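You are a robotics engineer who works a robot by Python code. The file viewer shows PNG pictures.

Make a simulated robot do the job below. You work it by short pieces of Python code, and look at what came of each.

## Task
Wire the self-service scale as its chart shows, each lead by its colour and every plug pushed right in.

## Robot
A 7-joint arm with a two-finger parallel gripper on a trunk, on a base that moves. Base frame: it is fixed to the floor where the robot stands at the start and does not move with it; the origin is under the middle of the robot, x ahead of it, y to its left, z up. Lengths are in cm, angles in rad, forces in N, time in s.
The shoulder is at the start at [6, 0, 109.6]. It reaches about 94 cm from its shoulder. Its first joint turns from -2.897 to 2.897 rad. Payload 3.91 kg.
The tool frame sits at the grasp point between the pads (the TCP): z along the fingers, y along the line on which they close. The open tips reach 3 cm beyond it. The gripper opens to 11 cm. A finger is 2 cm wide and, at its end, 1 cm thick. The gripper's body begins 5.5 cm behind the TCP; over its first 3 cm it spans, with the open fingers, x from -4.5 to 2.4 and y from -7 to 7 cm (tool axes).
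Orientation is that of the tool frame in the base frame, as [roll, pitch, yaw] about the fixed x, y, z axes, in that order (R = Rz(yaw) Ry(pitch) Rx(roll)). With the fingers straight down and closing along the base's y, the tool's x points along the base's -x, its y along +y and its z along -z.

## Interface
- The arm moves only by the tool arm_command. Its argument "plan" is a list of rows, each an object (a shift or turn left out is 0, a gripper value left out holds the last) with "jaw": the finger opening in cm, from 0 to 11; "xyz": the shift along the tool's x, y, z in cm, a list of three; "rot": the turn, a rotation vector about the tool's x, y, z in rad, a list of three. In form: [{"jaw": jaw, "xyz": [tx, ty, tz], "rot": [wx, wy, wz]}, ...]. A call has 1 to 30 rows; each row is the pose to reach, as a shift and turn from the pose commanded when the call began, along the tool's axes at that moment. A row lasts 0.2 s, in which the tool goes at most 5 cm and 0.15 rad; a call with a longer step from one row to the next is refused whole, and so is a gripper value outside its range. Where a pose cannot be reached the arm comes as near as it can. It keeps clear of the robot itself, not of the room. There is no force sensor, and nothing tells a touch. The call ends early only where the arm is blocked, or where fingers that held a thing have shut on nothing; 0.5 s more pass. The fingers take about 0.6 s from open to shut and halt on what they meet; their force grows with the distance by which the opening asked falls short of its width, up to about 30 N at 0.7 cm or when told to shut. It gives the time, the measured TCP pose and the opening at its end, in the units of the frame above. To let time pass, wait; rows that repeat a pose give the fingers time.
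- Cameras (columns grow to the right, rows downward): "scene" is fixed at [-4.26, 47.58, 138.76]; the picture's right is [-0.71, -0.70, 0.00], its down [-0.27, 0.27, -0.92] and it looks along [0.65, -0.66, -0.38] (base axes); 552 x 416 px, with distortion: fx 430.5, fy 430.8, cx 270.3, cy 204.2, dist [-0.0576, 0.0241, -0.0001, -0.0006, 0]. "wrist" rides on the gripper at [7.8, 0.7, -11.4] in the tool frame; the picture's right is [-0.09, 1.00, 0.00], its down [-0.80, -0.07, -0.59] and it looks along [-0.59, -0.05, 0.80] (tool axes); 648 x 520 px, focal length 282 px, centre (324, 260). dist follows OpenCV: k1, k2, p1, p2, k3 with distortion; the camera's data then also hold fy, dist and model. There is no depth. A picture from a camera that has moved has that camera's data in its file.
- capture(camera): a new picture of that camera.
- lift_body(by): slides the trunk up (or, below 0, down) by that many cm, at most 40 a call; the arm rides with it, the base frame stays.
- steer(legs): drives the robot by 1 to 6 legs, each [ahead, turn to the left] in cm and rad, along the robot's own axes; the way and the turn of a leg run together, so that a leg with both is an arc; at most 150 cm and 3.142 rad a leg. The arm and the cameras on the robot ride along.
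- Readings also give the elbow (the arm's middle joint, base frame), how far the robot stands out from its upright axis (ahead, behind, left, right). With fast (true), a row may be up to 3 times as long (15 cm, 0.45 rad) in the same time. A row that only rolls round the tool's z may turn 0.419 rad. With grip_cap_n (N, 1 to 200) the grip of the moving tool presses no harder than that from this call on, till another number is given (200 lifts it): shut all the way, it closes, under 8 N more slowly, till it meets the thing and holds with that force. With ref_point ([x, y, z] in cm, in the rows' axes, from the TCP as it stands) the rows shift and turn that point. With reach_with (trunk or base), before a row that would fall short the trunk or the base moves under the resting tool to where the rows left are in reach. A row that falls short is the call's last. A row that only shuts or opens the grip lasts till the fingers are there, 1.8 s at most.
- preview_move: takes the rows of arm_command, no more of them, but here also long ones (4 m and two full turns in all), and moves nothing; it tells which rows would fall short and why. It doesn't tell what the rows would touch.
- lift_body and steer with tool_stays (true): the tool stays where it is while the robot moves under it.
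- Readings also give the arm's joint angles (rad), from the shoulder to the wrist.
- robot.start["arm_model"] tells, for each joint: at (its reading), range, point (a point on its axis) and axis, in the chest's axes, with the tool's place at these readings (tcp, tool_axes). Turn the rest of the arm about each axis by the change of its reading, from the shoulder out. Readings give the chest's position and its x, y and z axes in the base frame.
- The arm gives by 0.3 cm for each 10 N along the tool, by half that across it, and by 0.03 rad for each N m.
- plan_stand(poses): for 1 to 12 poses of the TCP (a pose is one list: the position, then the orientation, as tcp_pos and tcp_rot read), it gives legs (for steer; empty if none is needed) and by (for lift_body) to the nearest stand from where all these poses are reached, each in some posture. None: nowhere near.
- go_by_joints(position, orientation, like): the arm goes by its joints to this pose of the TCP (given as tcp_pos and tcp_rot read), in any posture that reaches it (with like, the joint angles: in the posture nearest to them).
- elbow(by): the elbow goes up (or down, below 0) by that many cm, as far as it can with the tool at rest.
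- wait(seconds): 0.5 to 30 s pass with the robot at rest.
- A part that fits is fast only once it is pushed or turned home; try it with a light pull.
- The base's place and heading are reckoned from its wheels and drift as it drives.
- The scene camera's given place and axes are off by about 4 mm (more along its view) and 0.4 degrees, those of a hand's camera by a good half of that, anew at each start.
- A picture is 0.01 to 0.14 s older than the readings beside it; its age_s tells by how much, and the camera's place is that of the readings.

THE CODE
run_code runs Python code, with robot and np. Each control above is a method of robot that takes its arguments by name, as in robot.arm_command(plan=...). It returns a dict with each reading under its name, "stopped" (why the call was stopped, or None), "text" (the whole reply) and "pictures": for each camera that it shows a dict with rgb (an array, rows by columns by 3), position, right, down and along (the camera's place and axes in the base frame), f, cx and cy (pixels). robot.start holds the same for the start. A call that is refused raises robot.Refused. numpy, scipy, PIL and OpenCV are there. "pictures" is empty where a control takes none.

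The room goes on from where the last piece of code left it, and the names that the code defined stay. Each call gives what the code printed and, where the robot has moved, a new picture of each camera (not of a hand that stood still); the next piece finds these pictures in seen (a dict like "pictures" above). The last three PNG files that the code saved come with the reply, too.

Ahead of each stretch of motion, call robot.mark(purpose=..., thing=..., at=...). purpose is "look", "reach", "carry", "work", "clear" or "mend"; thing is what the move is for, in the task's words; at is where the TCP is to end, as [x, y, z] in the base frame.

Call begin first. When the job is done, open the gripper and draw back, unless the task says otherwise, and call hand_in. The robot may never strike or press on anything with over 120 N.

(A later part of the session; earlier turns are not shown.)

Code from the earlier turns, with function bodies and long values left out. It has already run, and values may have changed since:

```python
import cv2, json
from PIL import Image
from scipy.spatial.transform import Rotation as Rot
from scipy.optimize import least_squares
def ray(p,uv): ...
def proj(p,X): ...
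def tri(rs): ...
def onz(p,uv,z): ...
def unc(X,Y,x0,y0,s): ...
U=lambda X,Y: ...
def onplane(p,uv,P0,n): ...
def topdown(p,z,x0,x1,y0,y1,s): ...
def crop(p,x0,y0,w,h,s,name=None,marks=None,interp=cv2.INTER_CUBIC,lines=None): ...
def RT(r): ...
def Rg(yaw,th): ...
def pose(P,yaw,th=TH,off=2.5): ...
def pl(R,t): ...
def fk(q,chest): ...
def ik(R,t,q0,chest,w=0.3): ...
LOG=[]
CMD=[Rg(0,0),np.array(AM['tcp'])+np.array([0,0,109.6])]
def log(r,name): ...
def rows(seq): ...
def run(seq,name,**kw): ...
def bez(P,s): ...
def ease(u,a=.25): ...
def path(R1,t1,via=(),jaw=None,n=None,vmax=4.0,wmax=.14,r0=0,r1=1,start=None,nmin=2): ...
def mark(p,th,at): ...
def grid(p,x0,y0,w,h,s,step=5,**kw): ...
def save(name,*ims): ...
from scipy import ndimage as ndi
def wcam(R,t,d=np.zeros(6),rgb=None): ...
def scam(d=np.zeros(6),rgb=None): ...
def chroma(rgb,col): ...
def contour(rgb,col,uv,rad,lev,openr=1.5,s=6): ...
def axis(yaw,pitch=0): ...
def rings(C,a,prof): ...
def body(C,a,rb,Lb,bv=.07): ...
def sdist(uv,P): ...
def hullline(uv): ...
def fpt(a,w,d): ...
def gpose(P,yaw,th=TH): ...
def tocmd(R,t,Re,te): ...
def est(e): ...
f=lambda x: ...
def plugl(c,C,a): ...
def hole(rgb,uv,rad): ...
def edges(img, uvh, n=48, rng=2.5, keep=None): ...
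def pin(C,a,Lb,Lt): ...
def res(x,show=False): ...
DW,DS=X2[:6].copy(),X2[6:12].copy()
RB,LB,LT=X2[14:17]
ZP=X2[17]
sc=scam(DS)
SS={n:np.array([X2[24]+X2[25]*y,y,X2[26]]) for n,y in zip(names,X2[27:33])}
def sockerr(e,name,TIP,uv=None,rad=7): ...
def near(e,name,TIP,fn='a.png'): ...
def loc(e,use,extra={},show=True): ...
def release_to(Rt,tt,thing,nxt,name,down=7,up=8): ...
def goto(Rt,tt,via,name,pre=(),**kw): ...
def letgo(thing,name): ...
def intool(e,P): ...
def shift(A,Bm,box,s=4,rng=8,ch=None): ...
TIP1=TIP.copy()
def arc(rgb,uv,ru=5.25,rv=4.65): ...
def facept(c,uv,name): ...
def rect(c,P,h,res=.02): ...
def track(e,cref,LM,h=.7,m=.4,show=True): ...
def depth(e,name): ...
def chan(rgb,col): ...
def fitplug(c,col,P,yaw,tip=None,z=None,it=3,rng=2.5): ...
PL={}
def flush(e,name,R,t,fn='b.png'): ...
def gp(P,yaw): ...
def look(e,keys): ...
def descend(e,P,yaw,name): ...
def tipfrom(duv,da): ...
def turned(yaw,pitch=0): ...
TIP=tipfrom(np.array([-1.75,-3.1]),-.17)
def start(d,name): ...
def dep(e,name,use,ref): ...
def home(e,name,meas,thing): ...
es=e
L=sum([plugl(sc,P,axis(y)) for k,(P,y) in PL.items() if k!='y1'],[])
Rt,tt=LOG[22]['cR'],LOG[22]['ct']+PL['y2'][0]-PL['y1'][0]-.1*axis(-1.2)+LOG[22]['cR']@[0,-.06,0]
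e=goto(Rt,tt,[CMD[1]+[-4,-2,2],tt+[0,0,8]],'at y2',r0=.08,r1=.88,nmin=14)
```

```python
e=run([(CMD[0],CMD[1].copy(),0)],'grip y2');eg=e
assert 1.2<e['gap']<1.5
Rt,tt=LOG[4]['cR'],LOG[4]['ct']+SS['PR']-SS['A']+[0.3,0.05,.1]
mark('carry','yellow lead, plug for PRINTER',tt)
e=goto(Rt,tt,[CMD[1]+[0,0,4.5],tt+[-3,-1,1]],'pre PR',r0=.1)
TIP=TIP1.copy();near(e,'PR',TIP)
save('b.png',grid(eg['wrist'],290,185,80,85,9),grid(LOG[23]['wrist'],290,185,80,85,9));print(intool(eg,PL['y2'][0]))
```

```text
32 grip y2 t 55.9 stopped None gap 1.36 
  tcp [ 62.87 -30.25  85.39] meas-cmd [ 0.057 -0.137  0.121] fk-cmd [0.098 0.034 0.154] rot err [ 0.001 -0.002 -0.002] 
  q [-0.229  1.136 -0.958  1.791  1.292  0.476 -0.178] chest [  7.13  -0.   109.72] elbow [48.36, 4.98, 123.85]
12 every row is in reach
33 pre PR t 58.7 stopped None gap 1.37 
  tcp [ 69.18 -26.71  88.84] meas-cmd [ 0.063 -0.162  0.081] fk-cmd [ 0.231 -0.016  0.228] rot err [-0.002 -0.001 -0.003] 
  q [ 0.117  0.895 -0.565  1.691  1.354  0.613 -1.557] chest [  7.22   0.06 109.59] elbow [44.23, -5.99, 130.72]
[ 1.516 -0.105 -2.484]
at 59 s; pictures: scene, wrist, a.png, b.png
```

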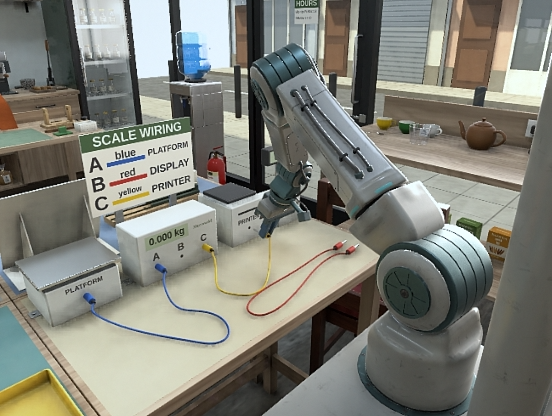

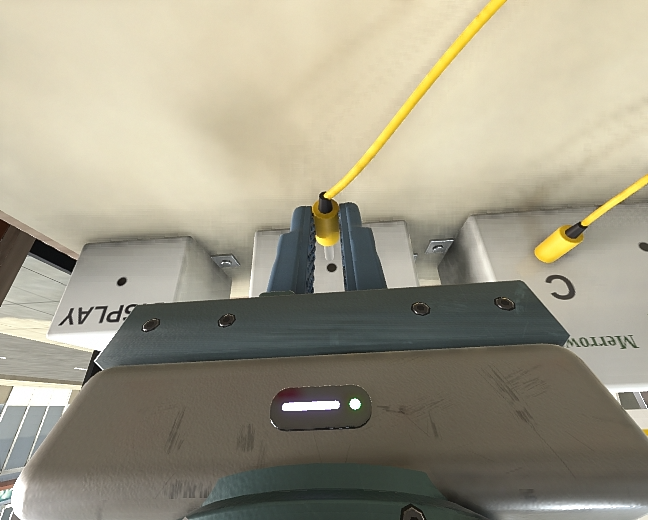

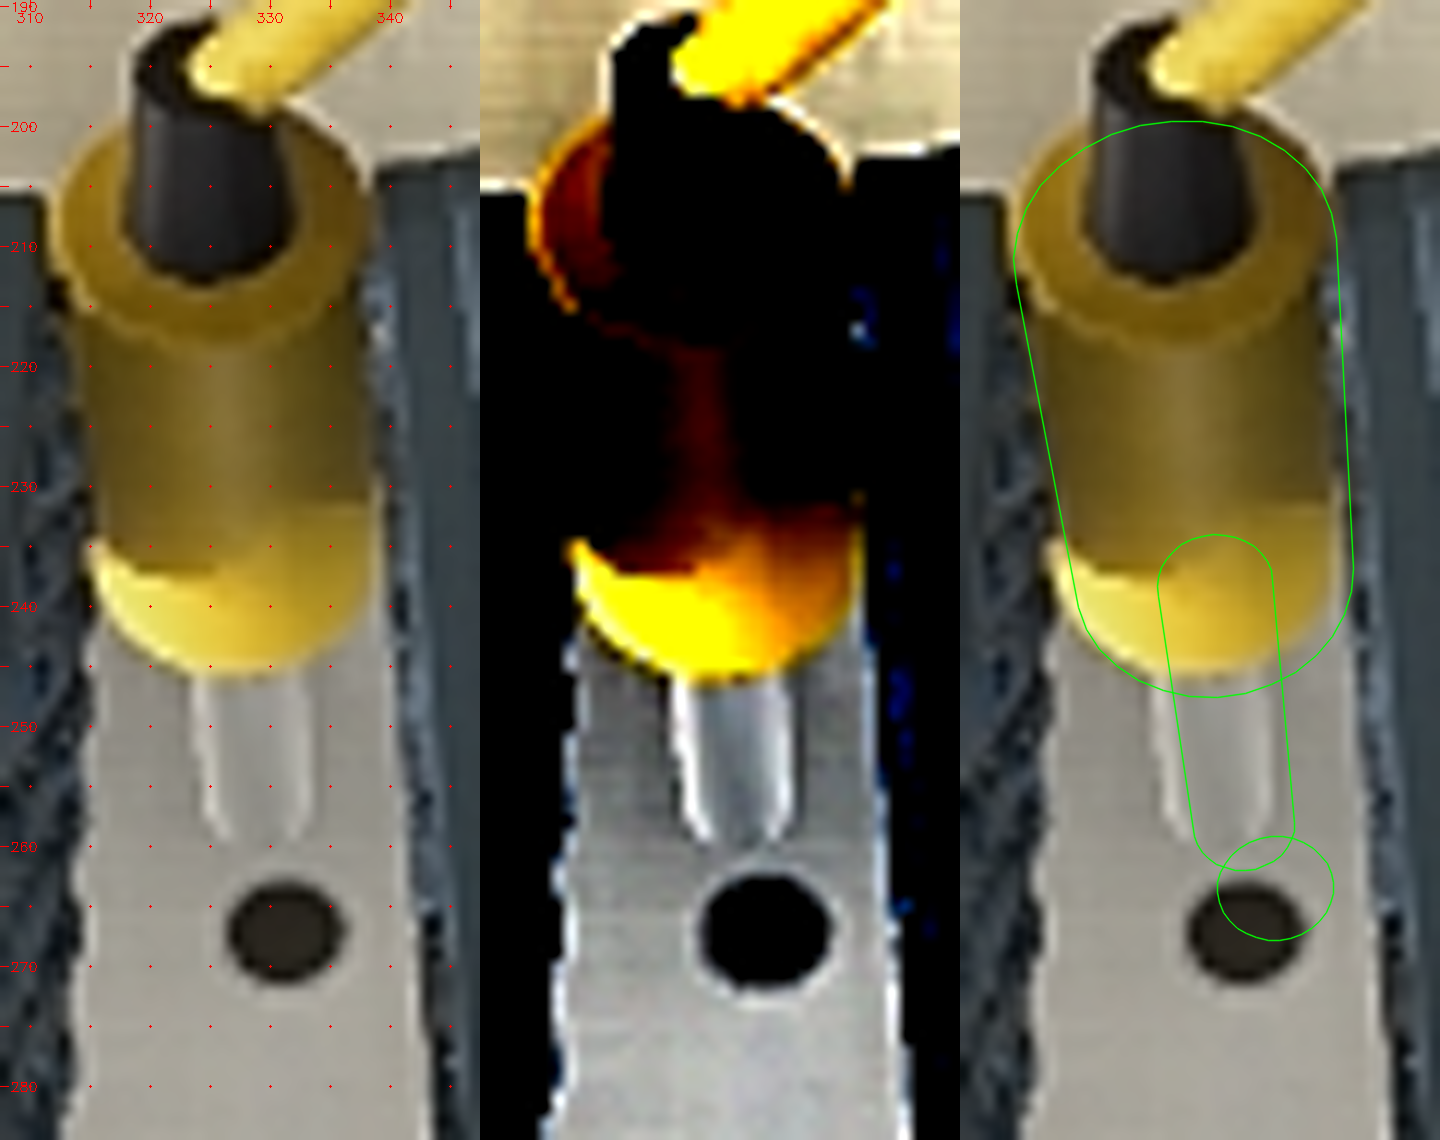

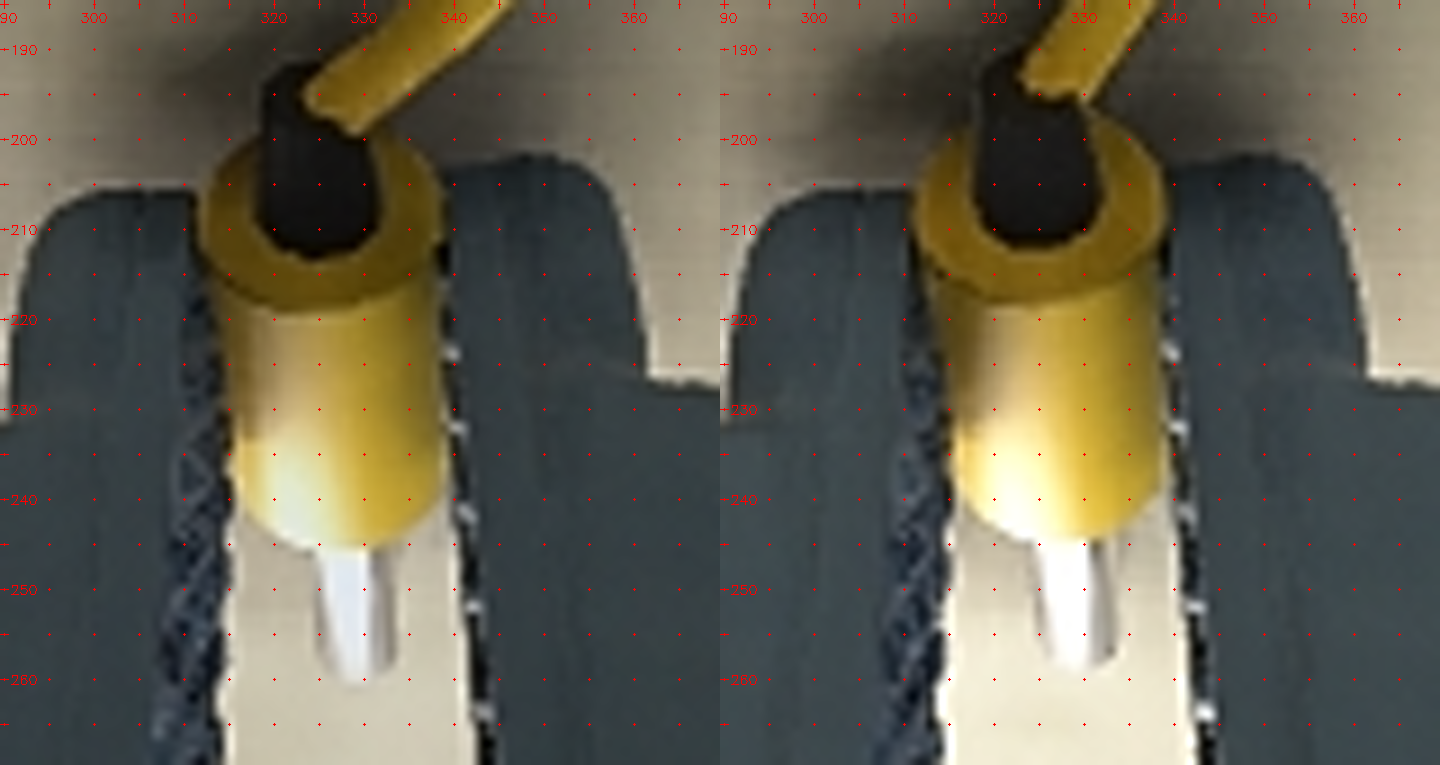

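```python
def track2(e,LMS,holes,extra={},h=.7,m=.6,show=True):
    R,t=est(e);c=wcam(R,t,DW,e['wrist']['rgb']);ob=[]
    for cref,P in LMS:
        M=cv2.matchTemplate(rect(c,P,h+m),rect(cref,P,h),cv2.TM_CCOEFF_NORMED);j,i=np.unravel_index(M.argmax(),M.shape)
        if M.max()>.8: ob.append((P,proj(c,P+[0,i*.02-m,j*.02-m]),M.max()))
    for n in holes: ob.append((SS[n],hole(c['rgb'],proj(c,SS[n]+HOFF),9)[0],1))
    for n,uv in extra.items(): ob.append((SS[n],uv,1))
    def cam(x): return Rot.from_rotvec(x[3:]).as_matrix()@R,t+x[:3]
    f=lambda x:np.r_[np.concatenate([(proj(wcam(*cam(x),DW),P)-uv)/.25 for P,uv,_ in ob]),x[:3]/.25,x[3:]/.004]
    s=least_squares(f,np.zeros(6),loss='soft_l1')
    if show:print(' ncc',np.array([o[2] for o in ob]),'delta',s.x[:3],s.x[3:]*1000,'res',s.fun[:-6].round(1))
    return cam(s.x)
HOFF=np.array([0,-.15,.28])
c30=wcam(*loc(LOG[30],['B','PR'],show=False),DW,LOG[30]['wrist']['rgb']);c7=wcam(*loc(LOG[7],['B','C','PLAT'],show=False),DW,LOG[7]['wrist']['rgb'])
PC=SS['C']+[0,0,2.6]
save('a.png',*[np.clip(rect(c_,PC,1.6,.01),0,255).astype(np.uint8) for c_ in(c30,c7,wcam(*est(e),DW,e['wrist']['rgb']))])
print(shift(LOG[24]['wrist']['rgb'],e['wrist']['rgb'],(321,249,337,260),rng=3))
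TIP=tipfrom(np.array([-1.95,-1.7]),-.08)
for cr in(c30,c7):
  for hs in(['PR'],['PR','D']):
    R,t=track2(e,[(cr,PC)],hs,h=1.2);c=wcam(R,t,DW,e['wrist']['rgb'])
    print(SS['PR']-(R@TIP+t),'D',facept(c,hole(c['rgb'],(121,281),8)[0],'D'),SS['D'])
g=c['rgb'].astype(float)@[.3,.59,.11]
for u,v in[(100,242),(170,237),(265,229),(280,228),(380,221),(398,220),(490,213),(560,209)]:
    pr=g[v-3:v+4,u-2:u+3].mean(1);print(u,v,pr.round(0),onz(c,(u,v-3+np.argmin(pr)),ZP-RB))
```

```text
(array([-0.401,  0.937]), np.float32(0.89358366))
 ncc [0.975 1.   ] delta [-0.     0.21  -0.299] [ 1.176  0.498 -0.481] res [-0.   0.1  0.1 -0.1]
[ 1.875  0.04  -0.126] D [ 76.61  -43.301  86.051] [ 76.61  -43.387  86.052]
 ncc [0.975 1.    1.   ] delta [-0.044  0.231 -0.276] [-0.125  0.665 -3.123] res [-0.1  0.1  0.3 -0.2 -0.1  0. ]
[ 1.919  0.038 -0.148] D [ 76.61  -43.384  86.052] [ 76.61  -43.387  86.052]
 ncc [0.979 1.   ] delta [-0.035  0.21  -0.285] [0.068 0.416 0.149] res [-0.   0.   0.1 -0.1]
[ 1.909  0.039 -0.141] D [ 76.61  -43.32   86.074] [ 76.61  -43.387  86.052]
 ncc [0.979 1.    1.   ] delta [-0.068  0.224 -0.276] [-0.308  0.409 -1.862] res [-0.1 -0.1  0.2  0.3 -0.1 -0.2]
[ 1.943  0.037 -0.15 ] D [ 76.61  -43.383  86.056] [ 76.61  -43.387  86.052]
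100 242 [112. 103. 109.  81.  82.  95. 103.] [ 76.592 -46.558  82.111]
170 237 [104. 104. 107.  75.  85. 108. 100.] [ 76.648 -40.229  82.111]
265 229 [118. 118. 106. 111.  84. 111. 117.] [ 76.689 -31.883  82.111]
280 228 [125. 119. 121. 123.  71.  90. 109.] [ 76.711 -30.597  82.111]
380 221 [114. 115. 108.  85.  86. 129. 117.] [ 76.661 -22.183  82.111]
398 220 [121. 114. 121.  82. 106. 126. 132.] [ 76.716 -20.698  82.111]
490 213 [103. 110. 111.  79.  78. 109. 100.] [ 76.865 -13.235  82.111]
560 209 [ 94. 102.  86.  90.  99. 112. 105.] [76.772 -7.812 82.111]
at 59 s; pictures: a.png
```

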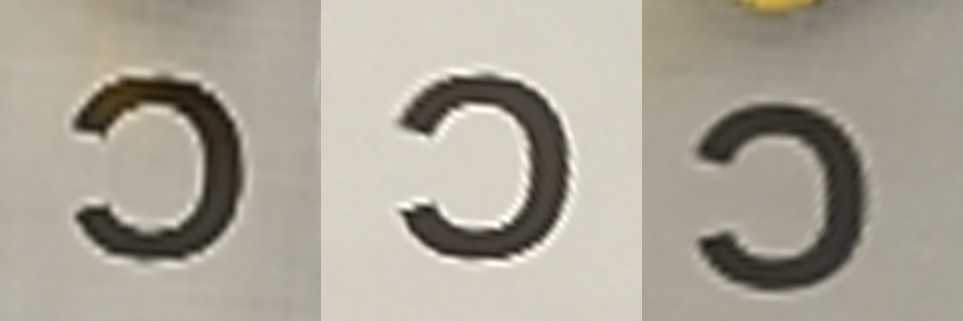

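```python
SS['D']=np.array([76.61,-43.35,86.055]);LMS=[(c30,PC),(c7,PC)]
def m_pr(x,extra={}):
    R,t=track2(x,LMS,['D'],extra,h=1.2,show=False);d=SS['PR']-(R@TIP+t)
    print(' socket-tip',d,'pose-cmd',t-x['ct'],'slip',shift(LOG[33]['wrist']['rgb'],x['wrist']['rgb'],(315,200,335,218))[0]);return d
d=np.array([1.92,.02,-.07]);Rn,tn=turned(.02)
mark('work','yellow lead, push plug into PRINTER',tn+d+[2.83,0,0])
e=run(path(Rn,tn+d-[.5,0,0],n=3),'mouth PR');near(e,'PR',TIP);d=m_pr(e)
```

```text
34 mouth PR t 59.7 stopped None gap 1.37 
  tcp [ 70.63 -26.79  88.73] meas-cmd [ 0.093 -0.149  0.041] fk-cmd [0.156 0.074 0.066] rot err [-0.003 -0.    -0.005] 
  q [ 0.117  0.922 -0.565  1.639  1.328  0.628 -1.522] chest [  7.22   0.06 109.59] elbow [45.09, -5.84, 130.1]
 socket-tip [0.566 0.022 0.023] pose-cmd [-0.079  0.212 -0.126] slip [-0.019 -0.032]
at 60 s; pictures: scene, wrist, a.png
```

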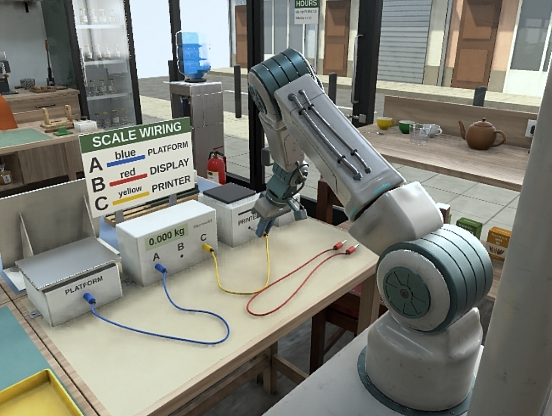

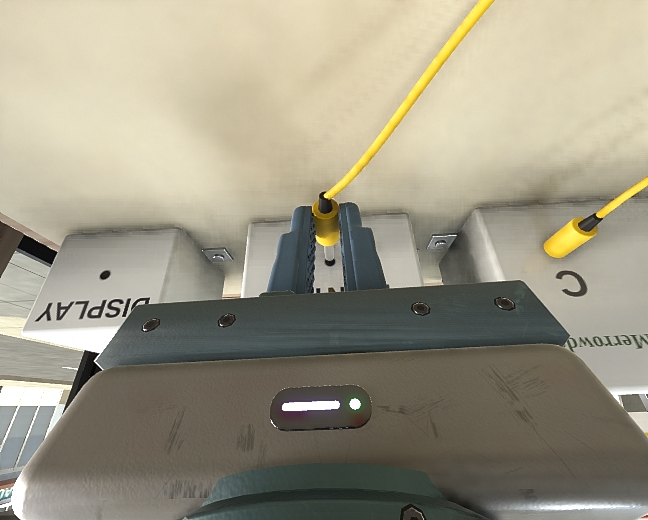

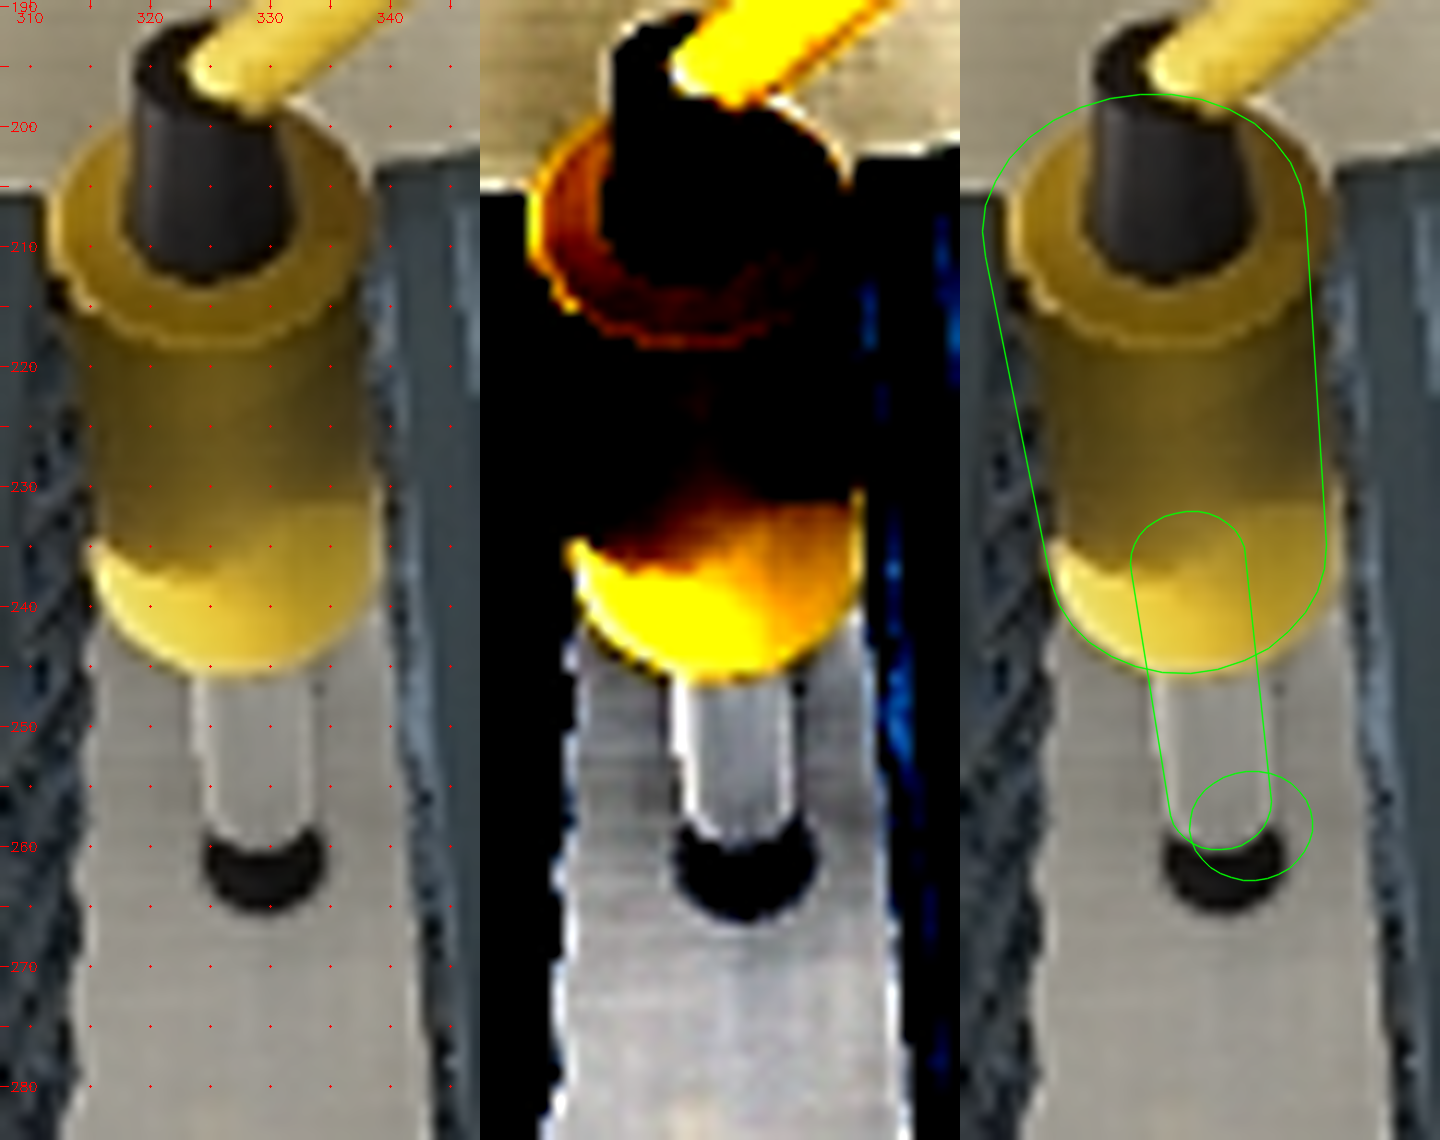

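```python
h=arc(e['wrist']['rgb'],(329.5,261));d=m_pr(e,{'PR':h})
e=start(d,'PR');d=m_pr(e)
```

```text
arc [329.498 261.143] 0.05
 socket-tip [ 0.56  -0.01   0.021] pose-cmd [-0.073  0.258 -0.124] slip [-0.019 -0.032]
35 start PR t 60.7 stopped None gap 1.36 
  tcp [ 71.52 -26.77  88.76] meas-cmd [ 0.003 -0.12   0.051] fk-cmd [0.077 0.088 0.066] rot err [-0.004 -0.001 -0.006] 
  q [ 0.113  0.937 -0.569  1.607  1.314  0.635 -1.492] chest [  7.22   0.06 109.59] elbow [45.29, -5.54, 129.43]
 socket-tip [-0.289  0.039 -0.036] pose-cmd [-0.208  0.2   -0.096] slip [-0.054 -0.034]
at 61 s; pictures: scene, wrist, a.png
```

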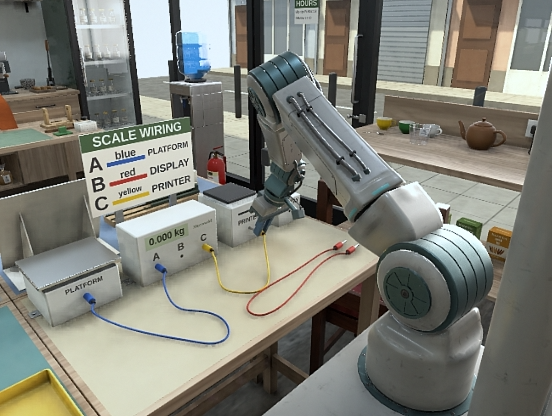

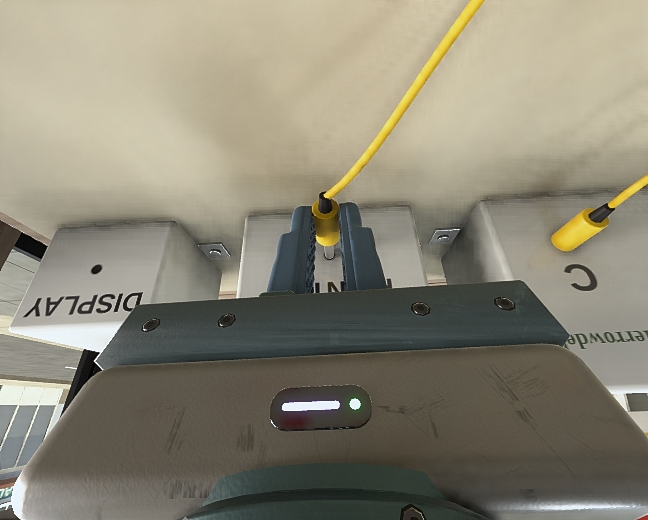

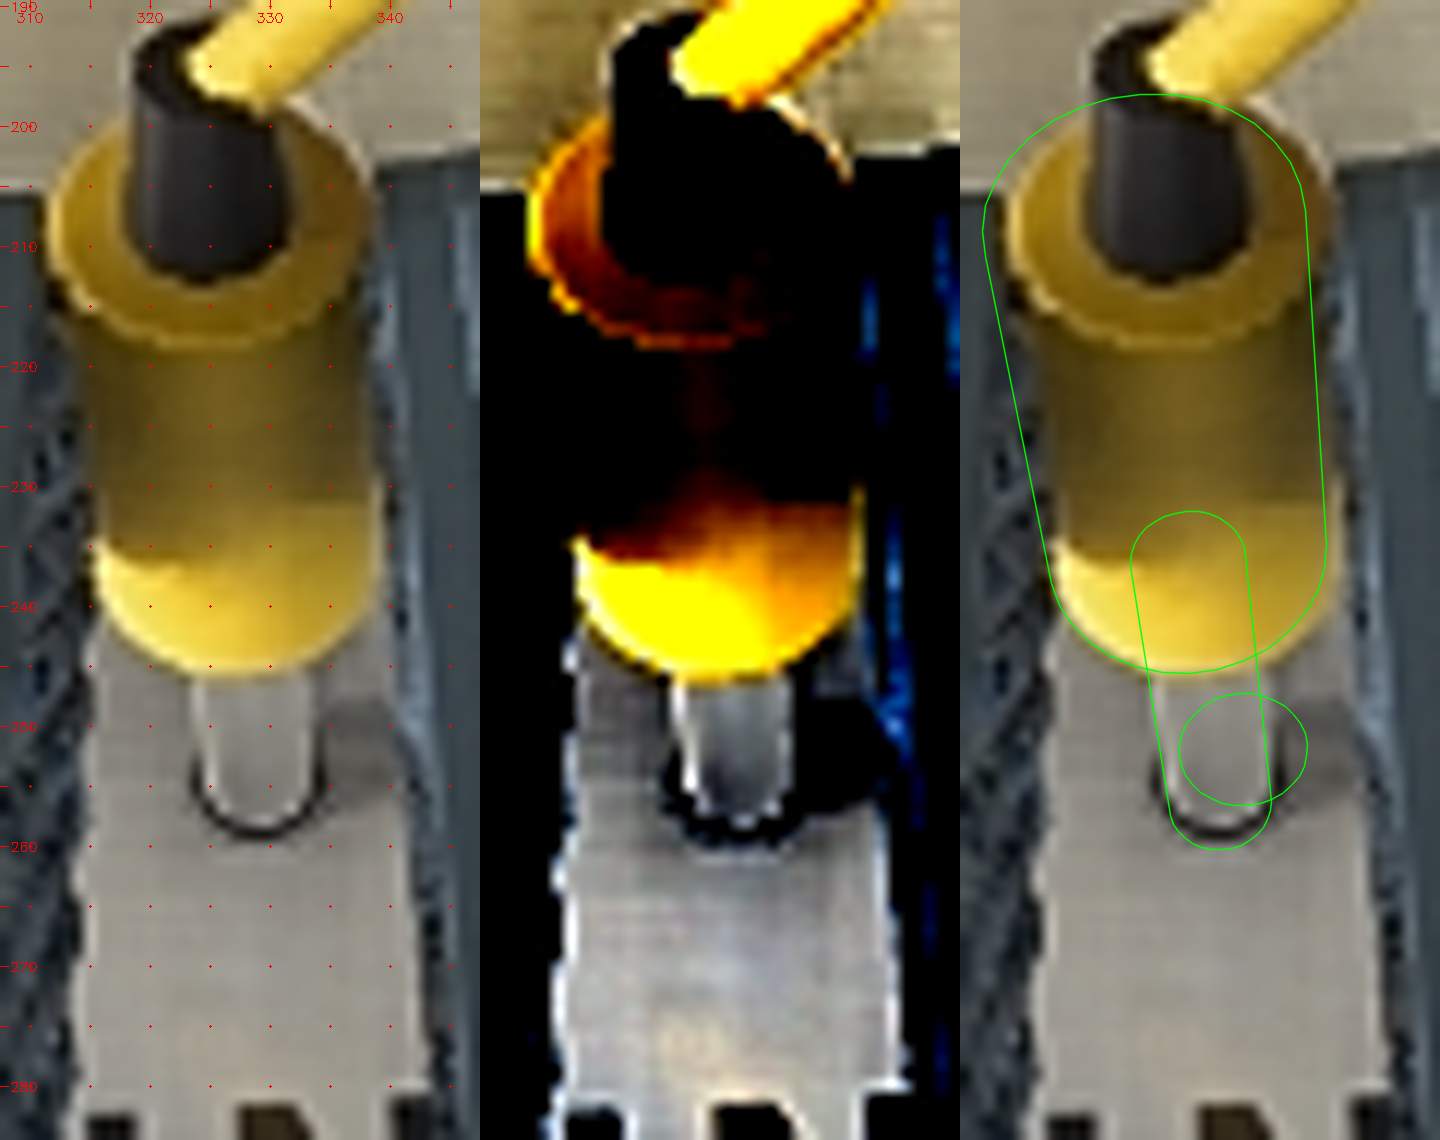

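```python
e=home(e,'PR',m_pr,'yellow lead, light pull on the plug in PRINTER')
Image.fromarray(topdown(scam(DS,e['scene']['rgb']),82.4,40,85,-55,35,13)).save('td.png')
```

```text
socket-tip [-0.289  0.039 -0.036] pose-cmd [-0.208  0.2   -0.096] slip [-0.054 -0.034]
36 home PR t 62.2 stopped None gap 1.36 
  tcp [ 74.11 -26.84  88.85] meas-cmd [-0.748 -0.19   0.141] fk-cmd [-0.707  0.048  0.113] rot err [ 0.     0.016 -0.008] 
  q [ 0.087  1.002 -0.614  1.487  1.258  0.691 -1.361] chest [  7.02  -0.   109.7 ] elbow [46.42, -5.32, 127.39]
Traceback (most recent call last):
  File "code38", line 7, in home
    e=run(path(CMD[0],CMD[1]+[2.83+d[0]+.8,0,0],n=7),'home '+name);d0=meas(e)
                                                                      ~~~~^^^
  File "code43", line 4, in m_pr
    R,t=track2(x,LMS,['D'],extra,h=1.2,show=False);d=SS['PR']-(R@TIP+t)
        ~~~~~~^^^^^^^^^^^^^^^^^^^^^^^^^^^^^^^^^^^^
  File "code42", line 7, in track2
    for n in holes: ob.append((SS[n],hole(c['rgb'],proj(c,SS[n]+HOFF),9)[0],1))
                                     ~~~~^^^^^^^^^^^^^^^^^^^^^^^^^^^^^^^
  File "code16", line 6, in hole
    lab,_=ndi.label(G_<(bg+g.min())/2);l=lab[int((rad+.5)*s),int((rad+.5)*s)];assert l>0
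                                                                                     ^^^
AssertionError
at 62 s; pictures: scene, wrist
```

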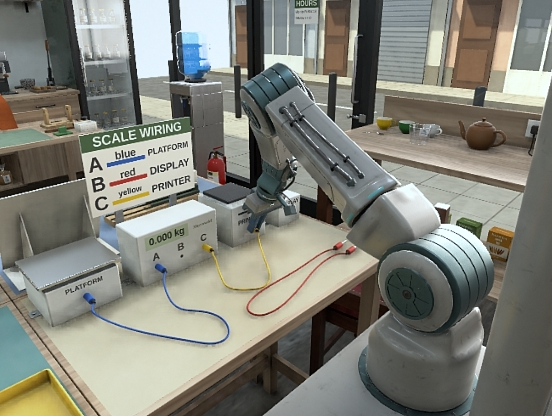

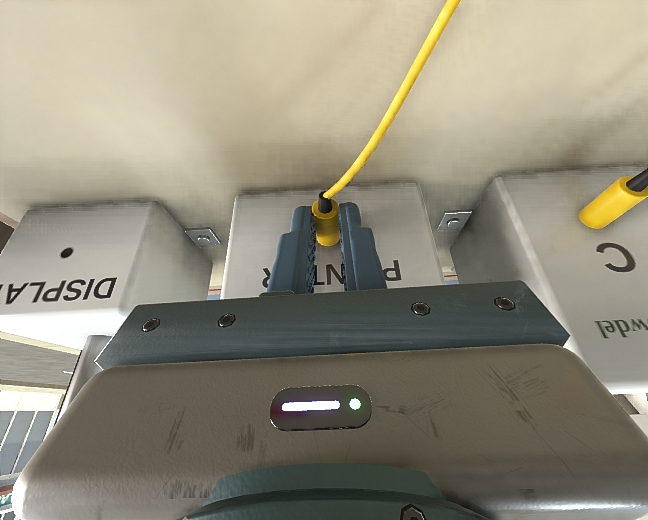

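```python
hole0=hole
def hole(rgb,uv,rad):
    g=ndi.gaussian_filter(rgb.astype(float)@[.3,.59,.11],2.5);u,v=int(round(uv[0])),int(round(uv[1]))
    w=g[v-8:v+9,u-8:u+9];j,i=np.unravel_index(w.argmin(),w.shape);return hole0(rgb,(u-8+i,v-8+j),rad)
def finish(e,name,meas,thing):
    d0=meas(e)
    e=run(path(CMD[0],CMD[1]+[.2,0,0],n=1),'press '+name);d=meas(e)
    if abs(d[0]-d0[0])<.06 and d[0]<-2.7:
        mark('work',thing,CMD[1]+[-1.12,0,0])
        e=run(path(CMD[0],CMD[1]+[-1.12-(2.83+d[0]),0,0],n=3),'pull '+name);d=meas(e)
    near(e,name,TIP);return e
e=finish(LOG[-1],'PR',m_pr,'yellow lead, light pull on the plug in PRINTER')
Image.fromarray(topdown(scam(DS,e['scene']['rgb']),82.4,40,85,-55,35,13)).save('td.png')
```

```text
socket-tip [-2.812  0.091 -0.025] pose-cmd [-0.984  0.143 -0.017] slip [-0.182 -0.199]
37 press PR t 62.5 stopped None gap 1.36 
  tcp [ 74.12 -26.85  88.85] meas-cmd [-0.938 -0.2    0.141] fk-cmd [-0.964  0.033  0.089] rot err [ 0.001  0.018 -0.006] 
  q [ 0.086  1.005 -0.618  1.482  1.25   0.698 -1.349] chest [  6.98   0.01 109.7 ] elbow [46.6, -5.16, 127.4]
 socket-tip [-2.814  0.102  0.005] pose-cmd [-1.167  0.133 -0.013] slip [-0.186 -0.251]
38 pull PR t 63.5 stopped None gap 1.36 
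  tcp [ 73.96 -26.76  88.72] meas-cmd [ 0.037 -0.11   0.011] fk-cmd [ 0.13  -0.289  0.047] rot err [-0.006  0.001 -0.01 ] 
  q [ 0.096  0.99  -0.6    1.508  1.278  0.67  -1.395] chest [  7.24  -0.14 109.61] elbow [46.11, -5.3, 127.98]
 socket-tip [-2.816  0.076 -0.016] pose-cmd [-0.079  0.182 -0.1  ] slip [-0.225 -0.254]
at 63 s; pictures: scene, wrist, a.png, td.png
```

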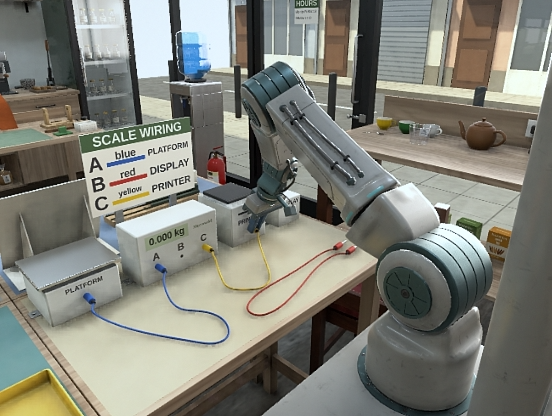

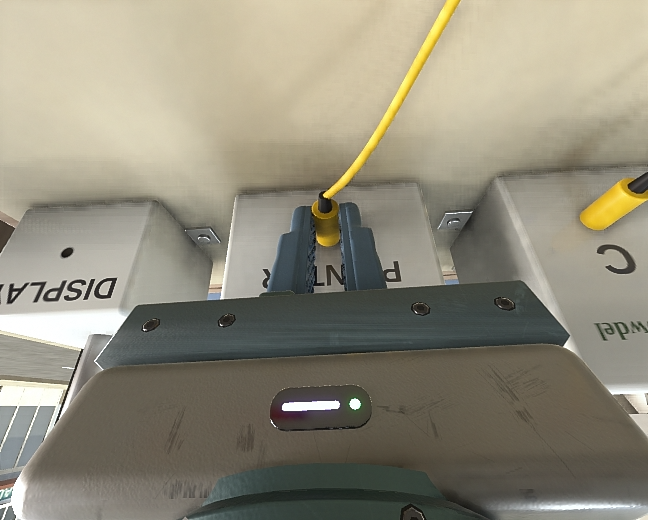

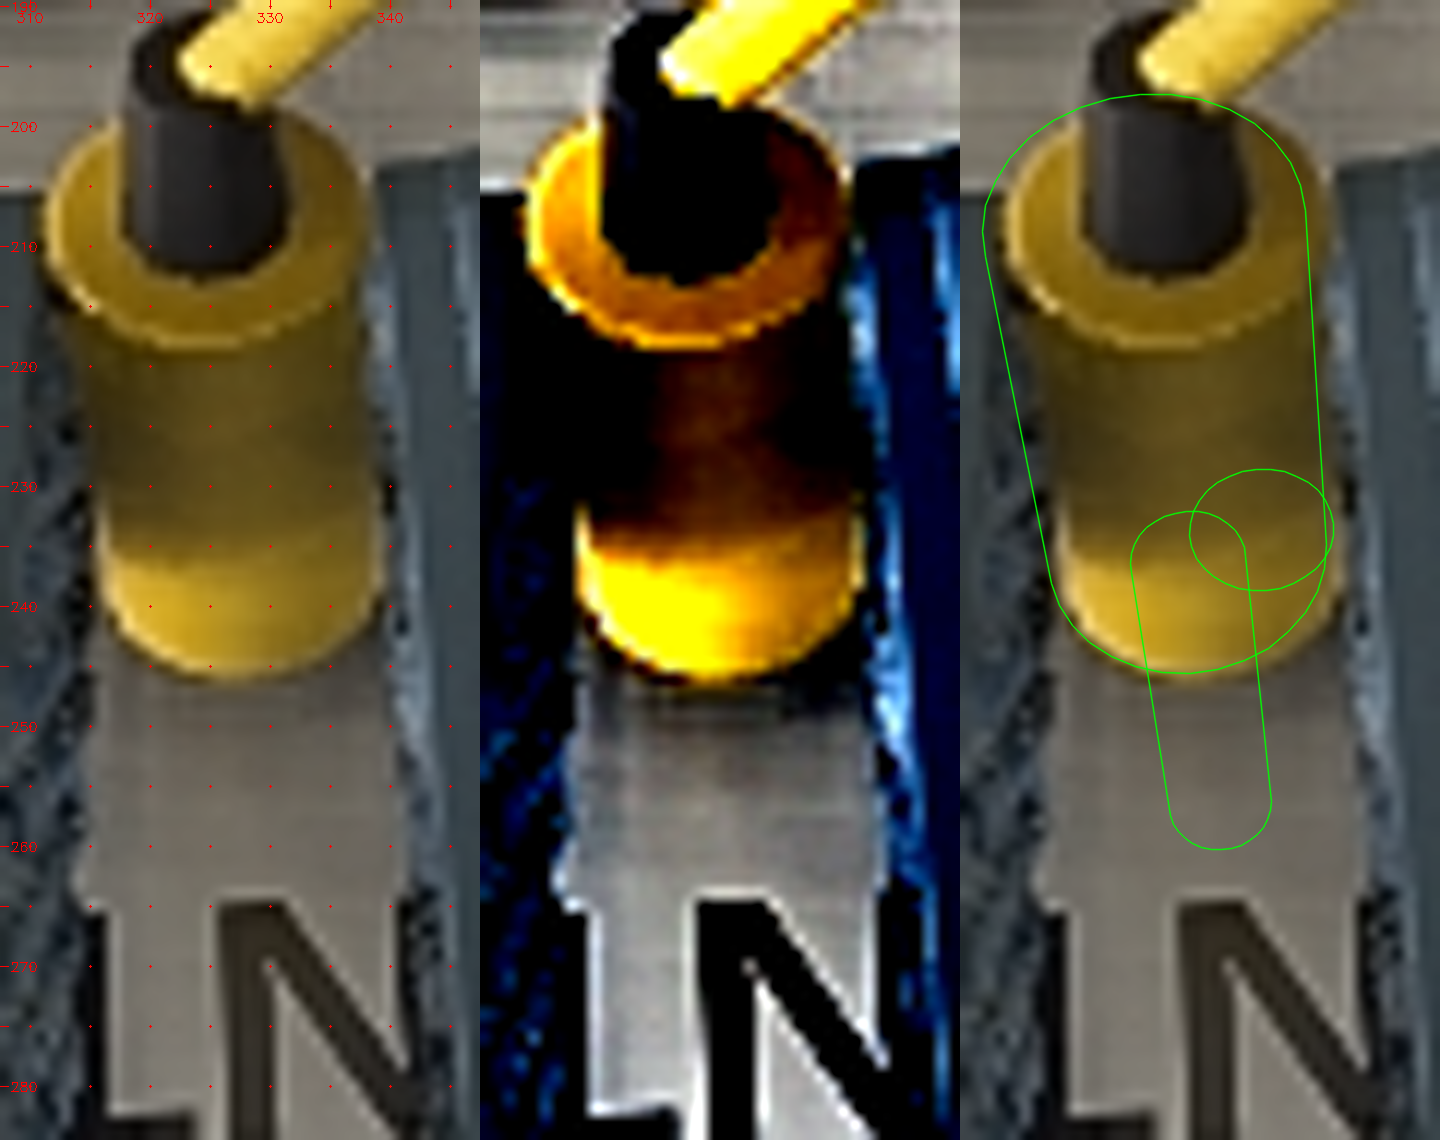

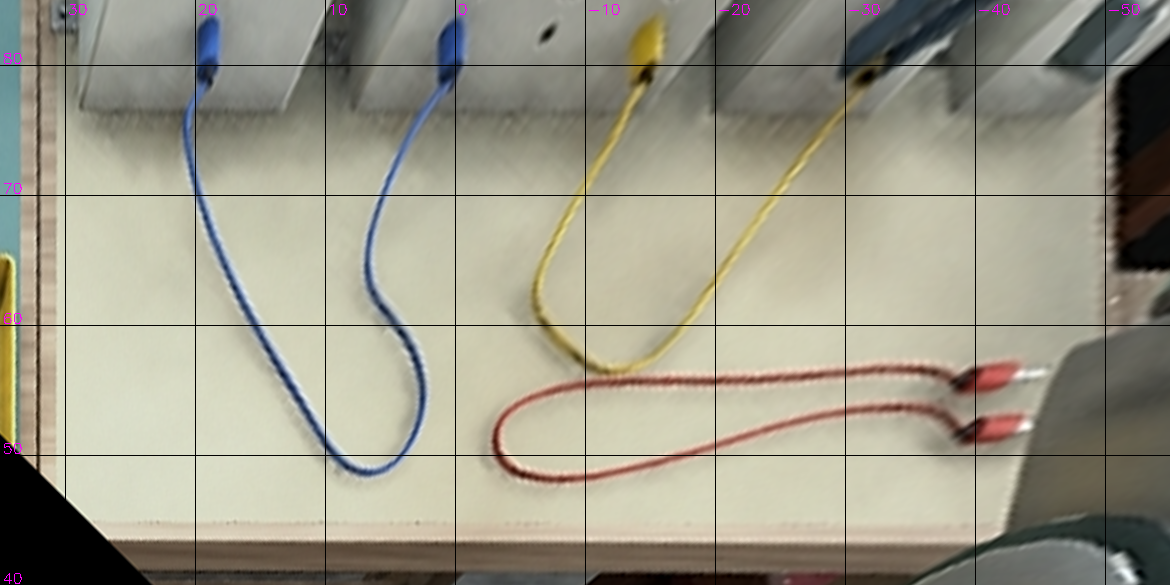

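```python
e=letgo('yellow lead, plug in PRINTER','off PR');flush(e,'PR',*track2(e,LMS,['D'],h=1.2))
Rt,tt=gp(*PL['r1'])
mark('reach','red lead, first plug',tt)
e=goto(Rt,tt+[0,0,3.0],[CMD[1]+[-4,-1,1.5],tt+[1,1,8]],'pre r1',r0=.05,r1=.97)
o=look(e,['r1','r2'])
```

```text
39 off PR t 65.0 stopped None gap 3.18 
  tcp [ 71.66 -26.69  91.96] meas-cmd [-0.063 -0.04   0.051] fk-cmd [ 0.086 -0.115  0.01 ] rot err [-0.004 -0.001  0.001] 
  q [ 0.086  0.895 -0.614  1.599  1.248  0.681 -1.424] chest [  7.23  -0.14 109.61] elbow [44.26, -4.92, 130.97]
 ncc [0.98  0.977 1.   ] delta [-0.057  0.121 -0.234] [0.67  0.279 0.206] res [-1.2  0.1  1.2 -0.1  0.  -0. ]
14 every row is in reach
40 pre r1 t 68.3 stopped None gap 3.18 
  tcp [ 55.47 -39.22  88.41] meas-cmd [-0.054 -0.202  0.08 ] fk-cmd [ 0.157 -0.207  0.187] rot err [-0.001 -0.001 -0.005] 
  q [-0.105  1.154 -1.087  1.791  1.201  0.588  0.028] chest [  7.23  -0.14 109.63] elbow [48.81, 0.57, 123.24]
 fit [ 55.737 -40.472  -1.485] 39 -0.2 0.27
 fit [ 51.854 -40.806  -1.489] 39 -0.12 0.23
at 68 s; pictures: scene, wrist, b.png, a.png
```

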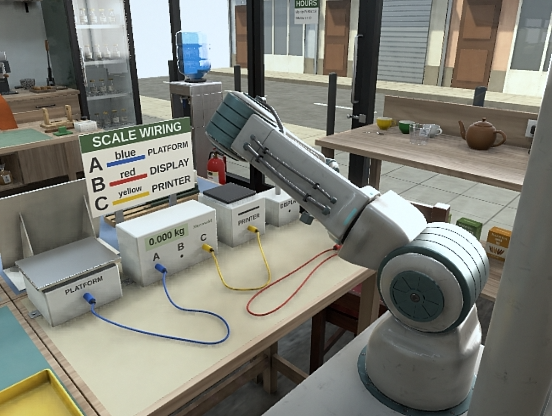

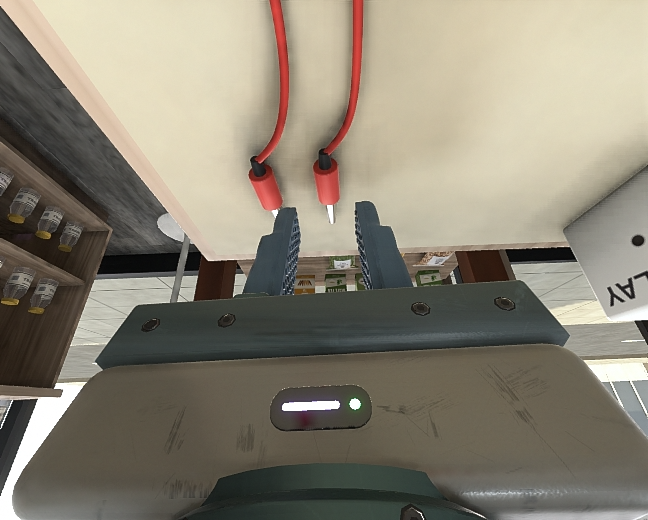

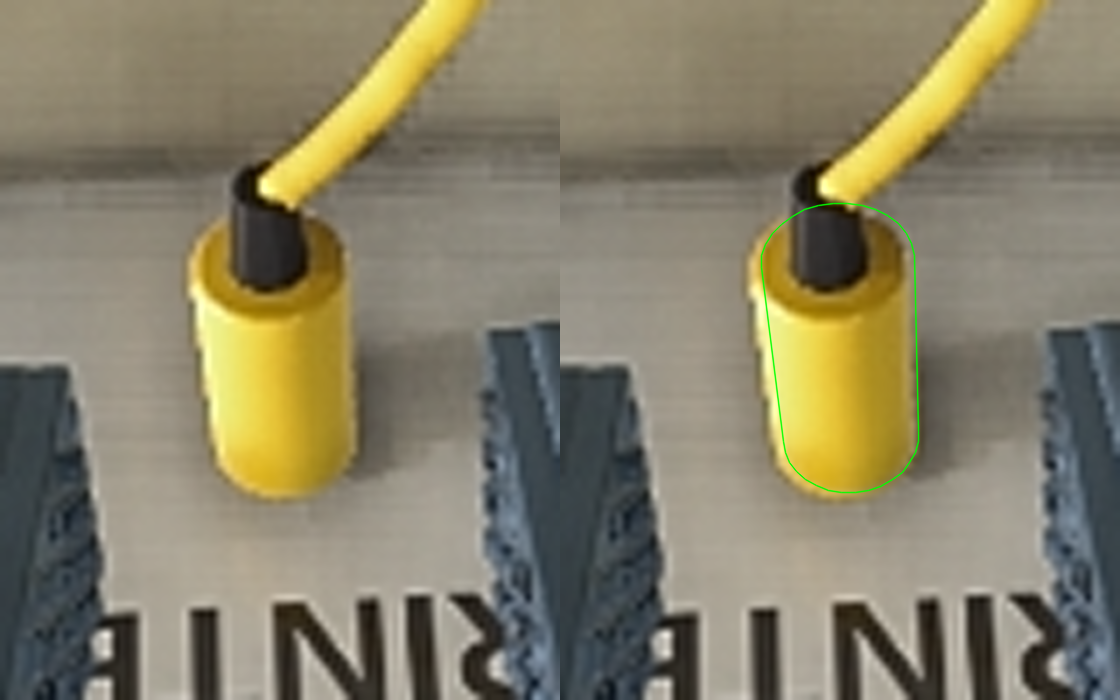

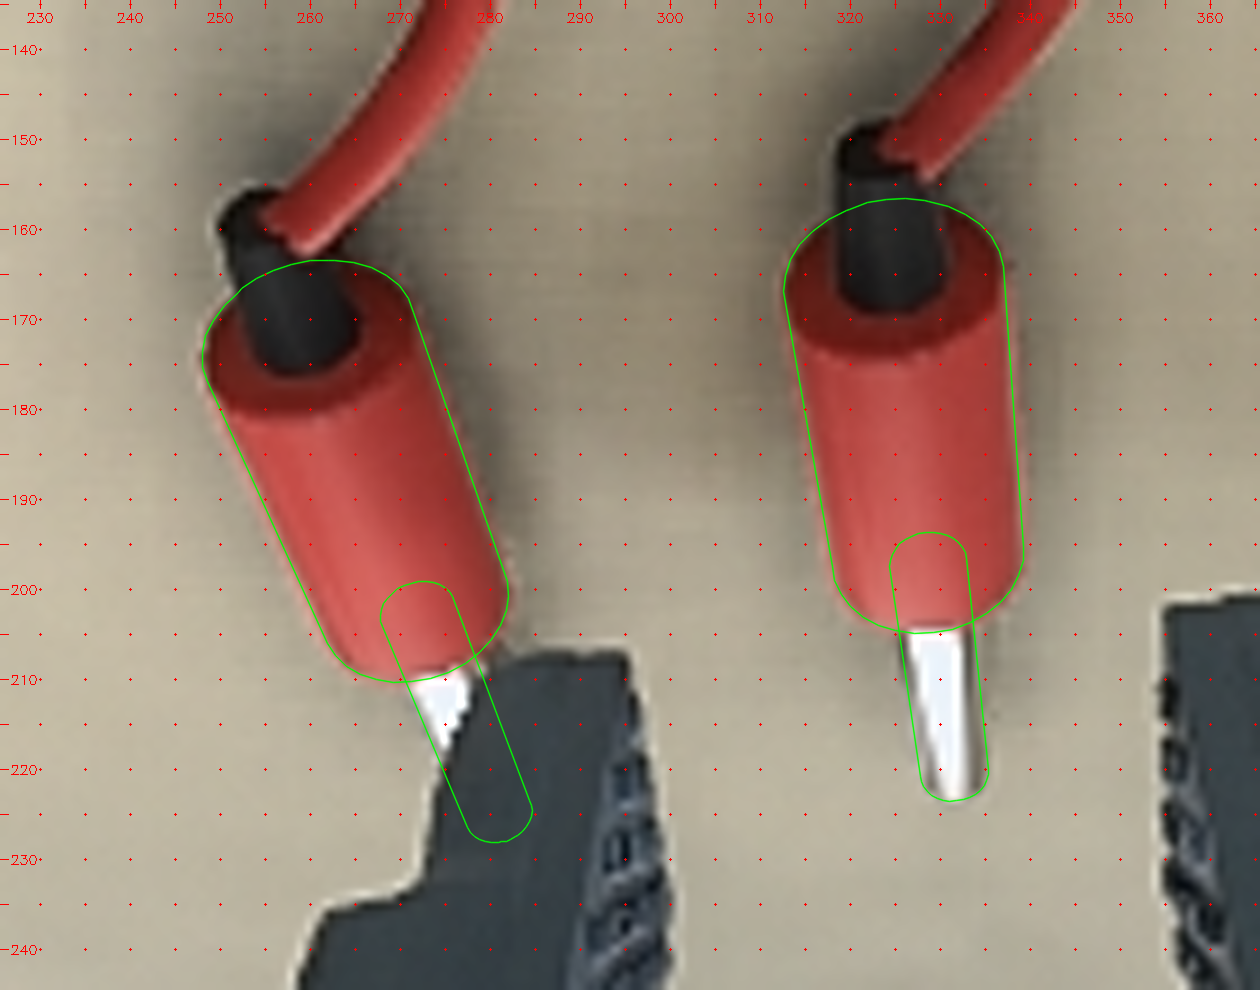

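```python
PL.update(o)
e=descend(e,PL['r1'][0]-.05*axis(-1.487),-1.487,'at r1');print(intool(e,PL['r1'][0]))
```

```text
41 at r1 t 69.4 stopped None gap 3.18 
  tcp [ 55.64 -38.93  85.29] meas-cmd [-0.023  0.021  0.098] fk-cmd [ 0.101 -0.047  0.086] rot err [-0.001 -0.001 -0.002] 
  q [-0.08   1.189 -1.026  1.787  1.271  0.536 -0.031] chest [  7.24  -0.14 109.62] elbow [49.21, -0.49, 121.81]
[ 1.687  0.045 -2.437]
at 69 s; pictures: scene, wrist, a.png
```

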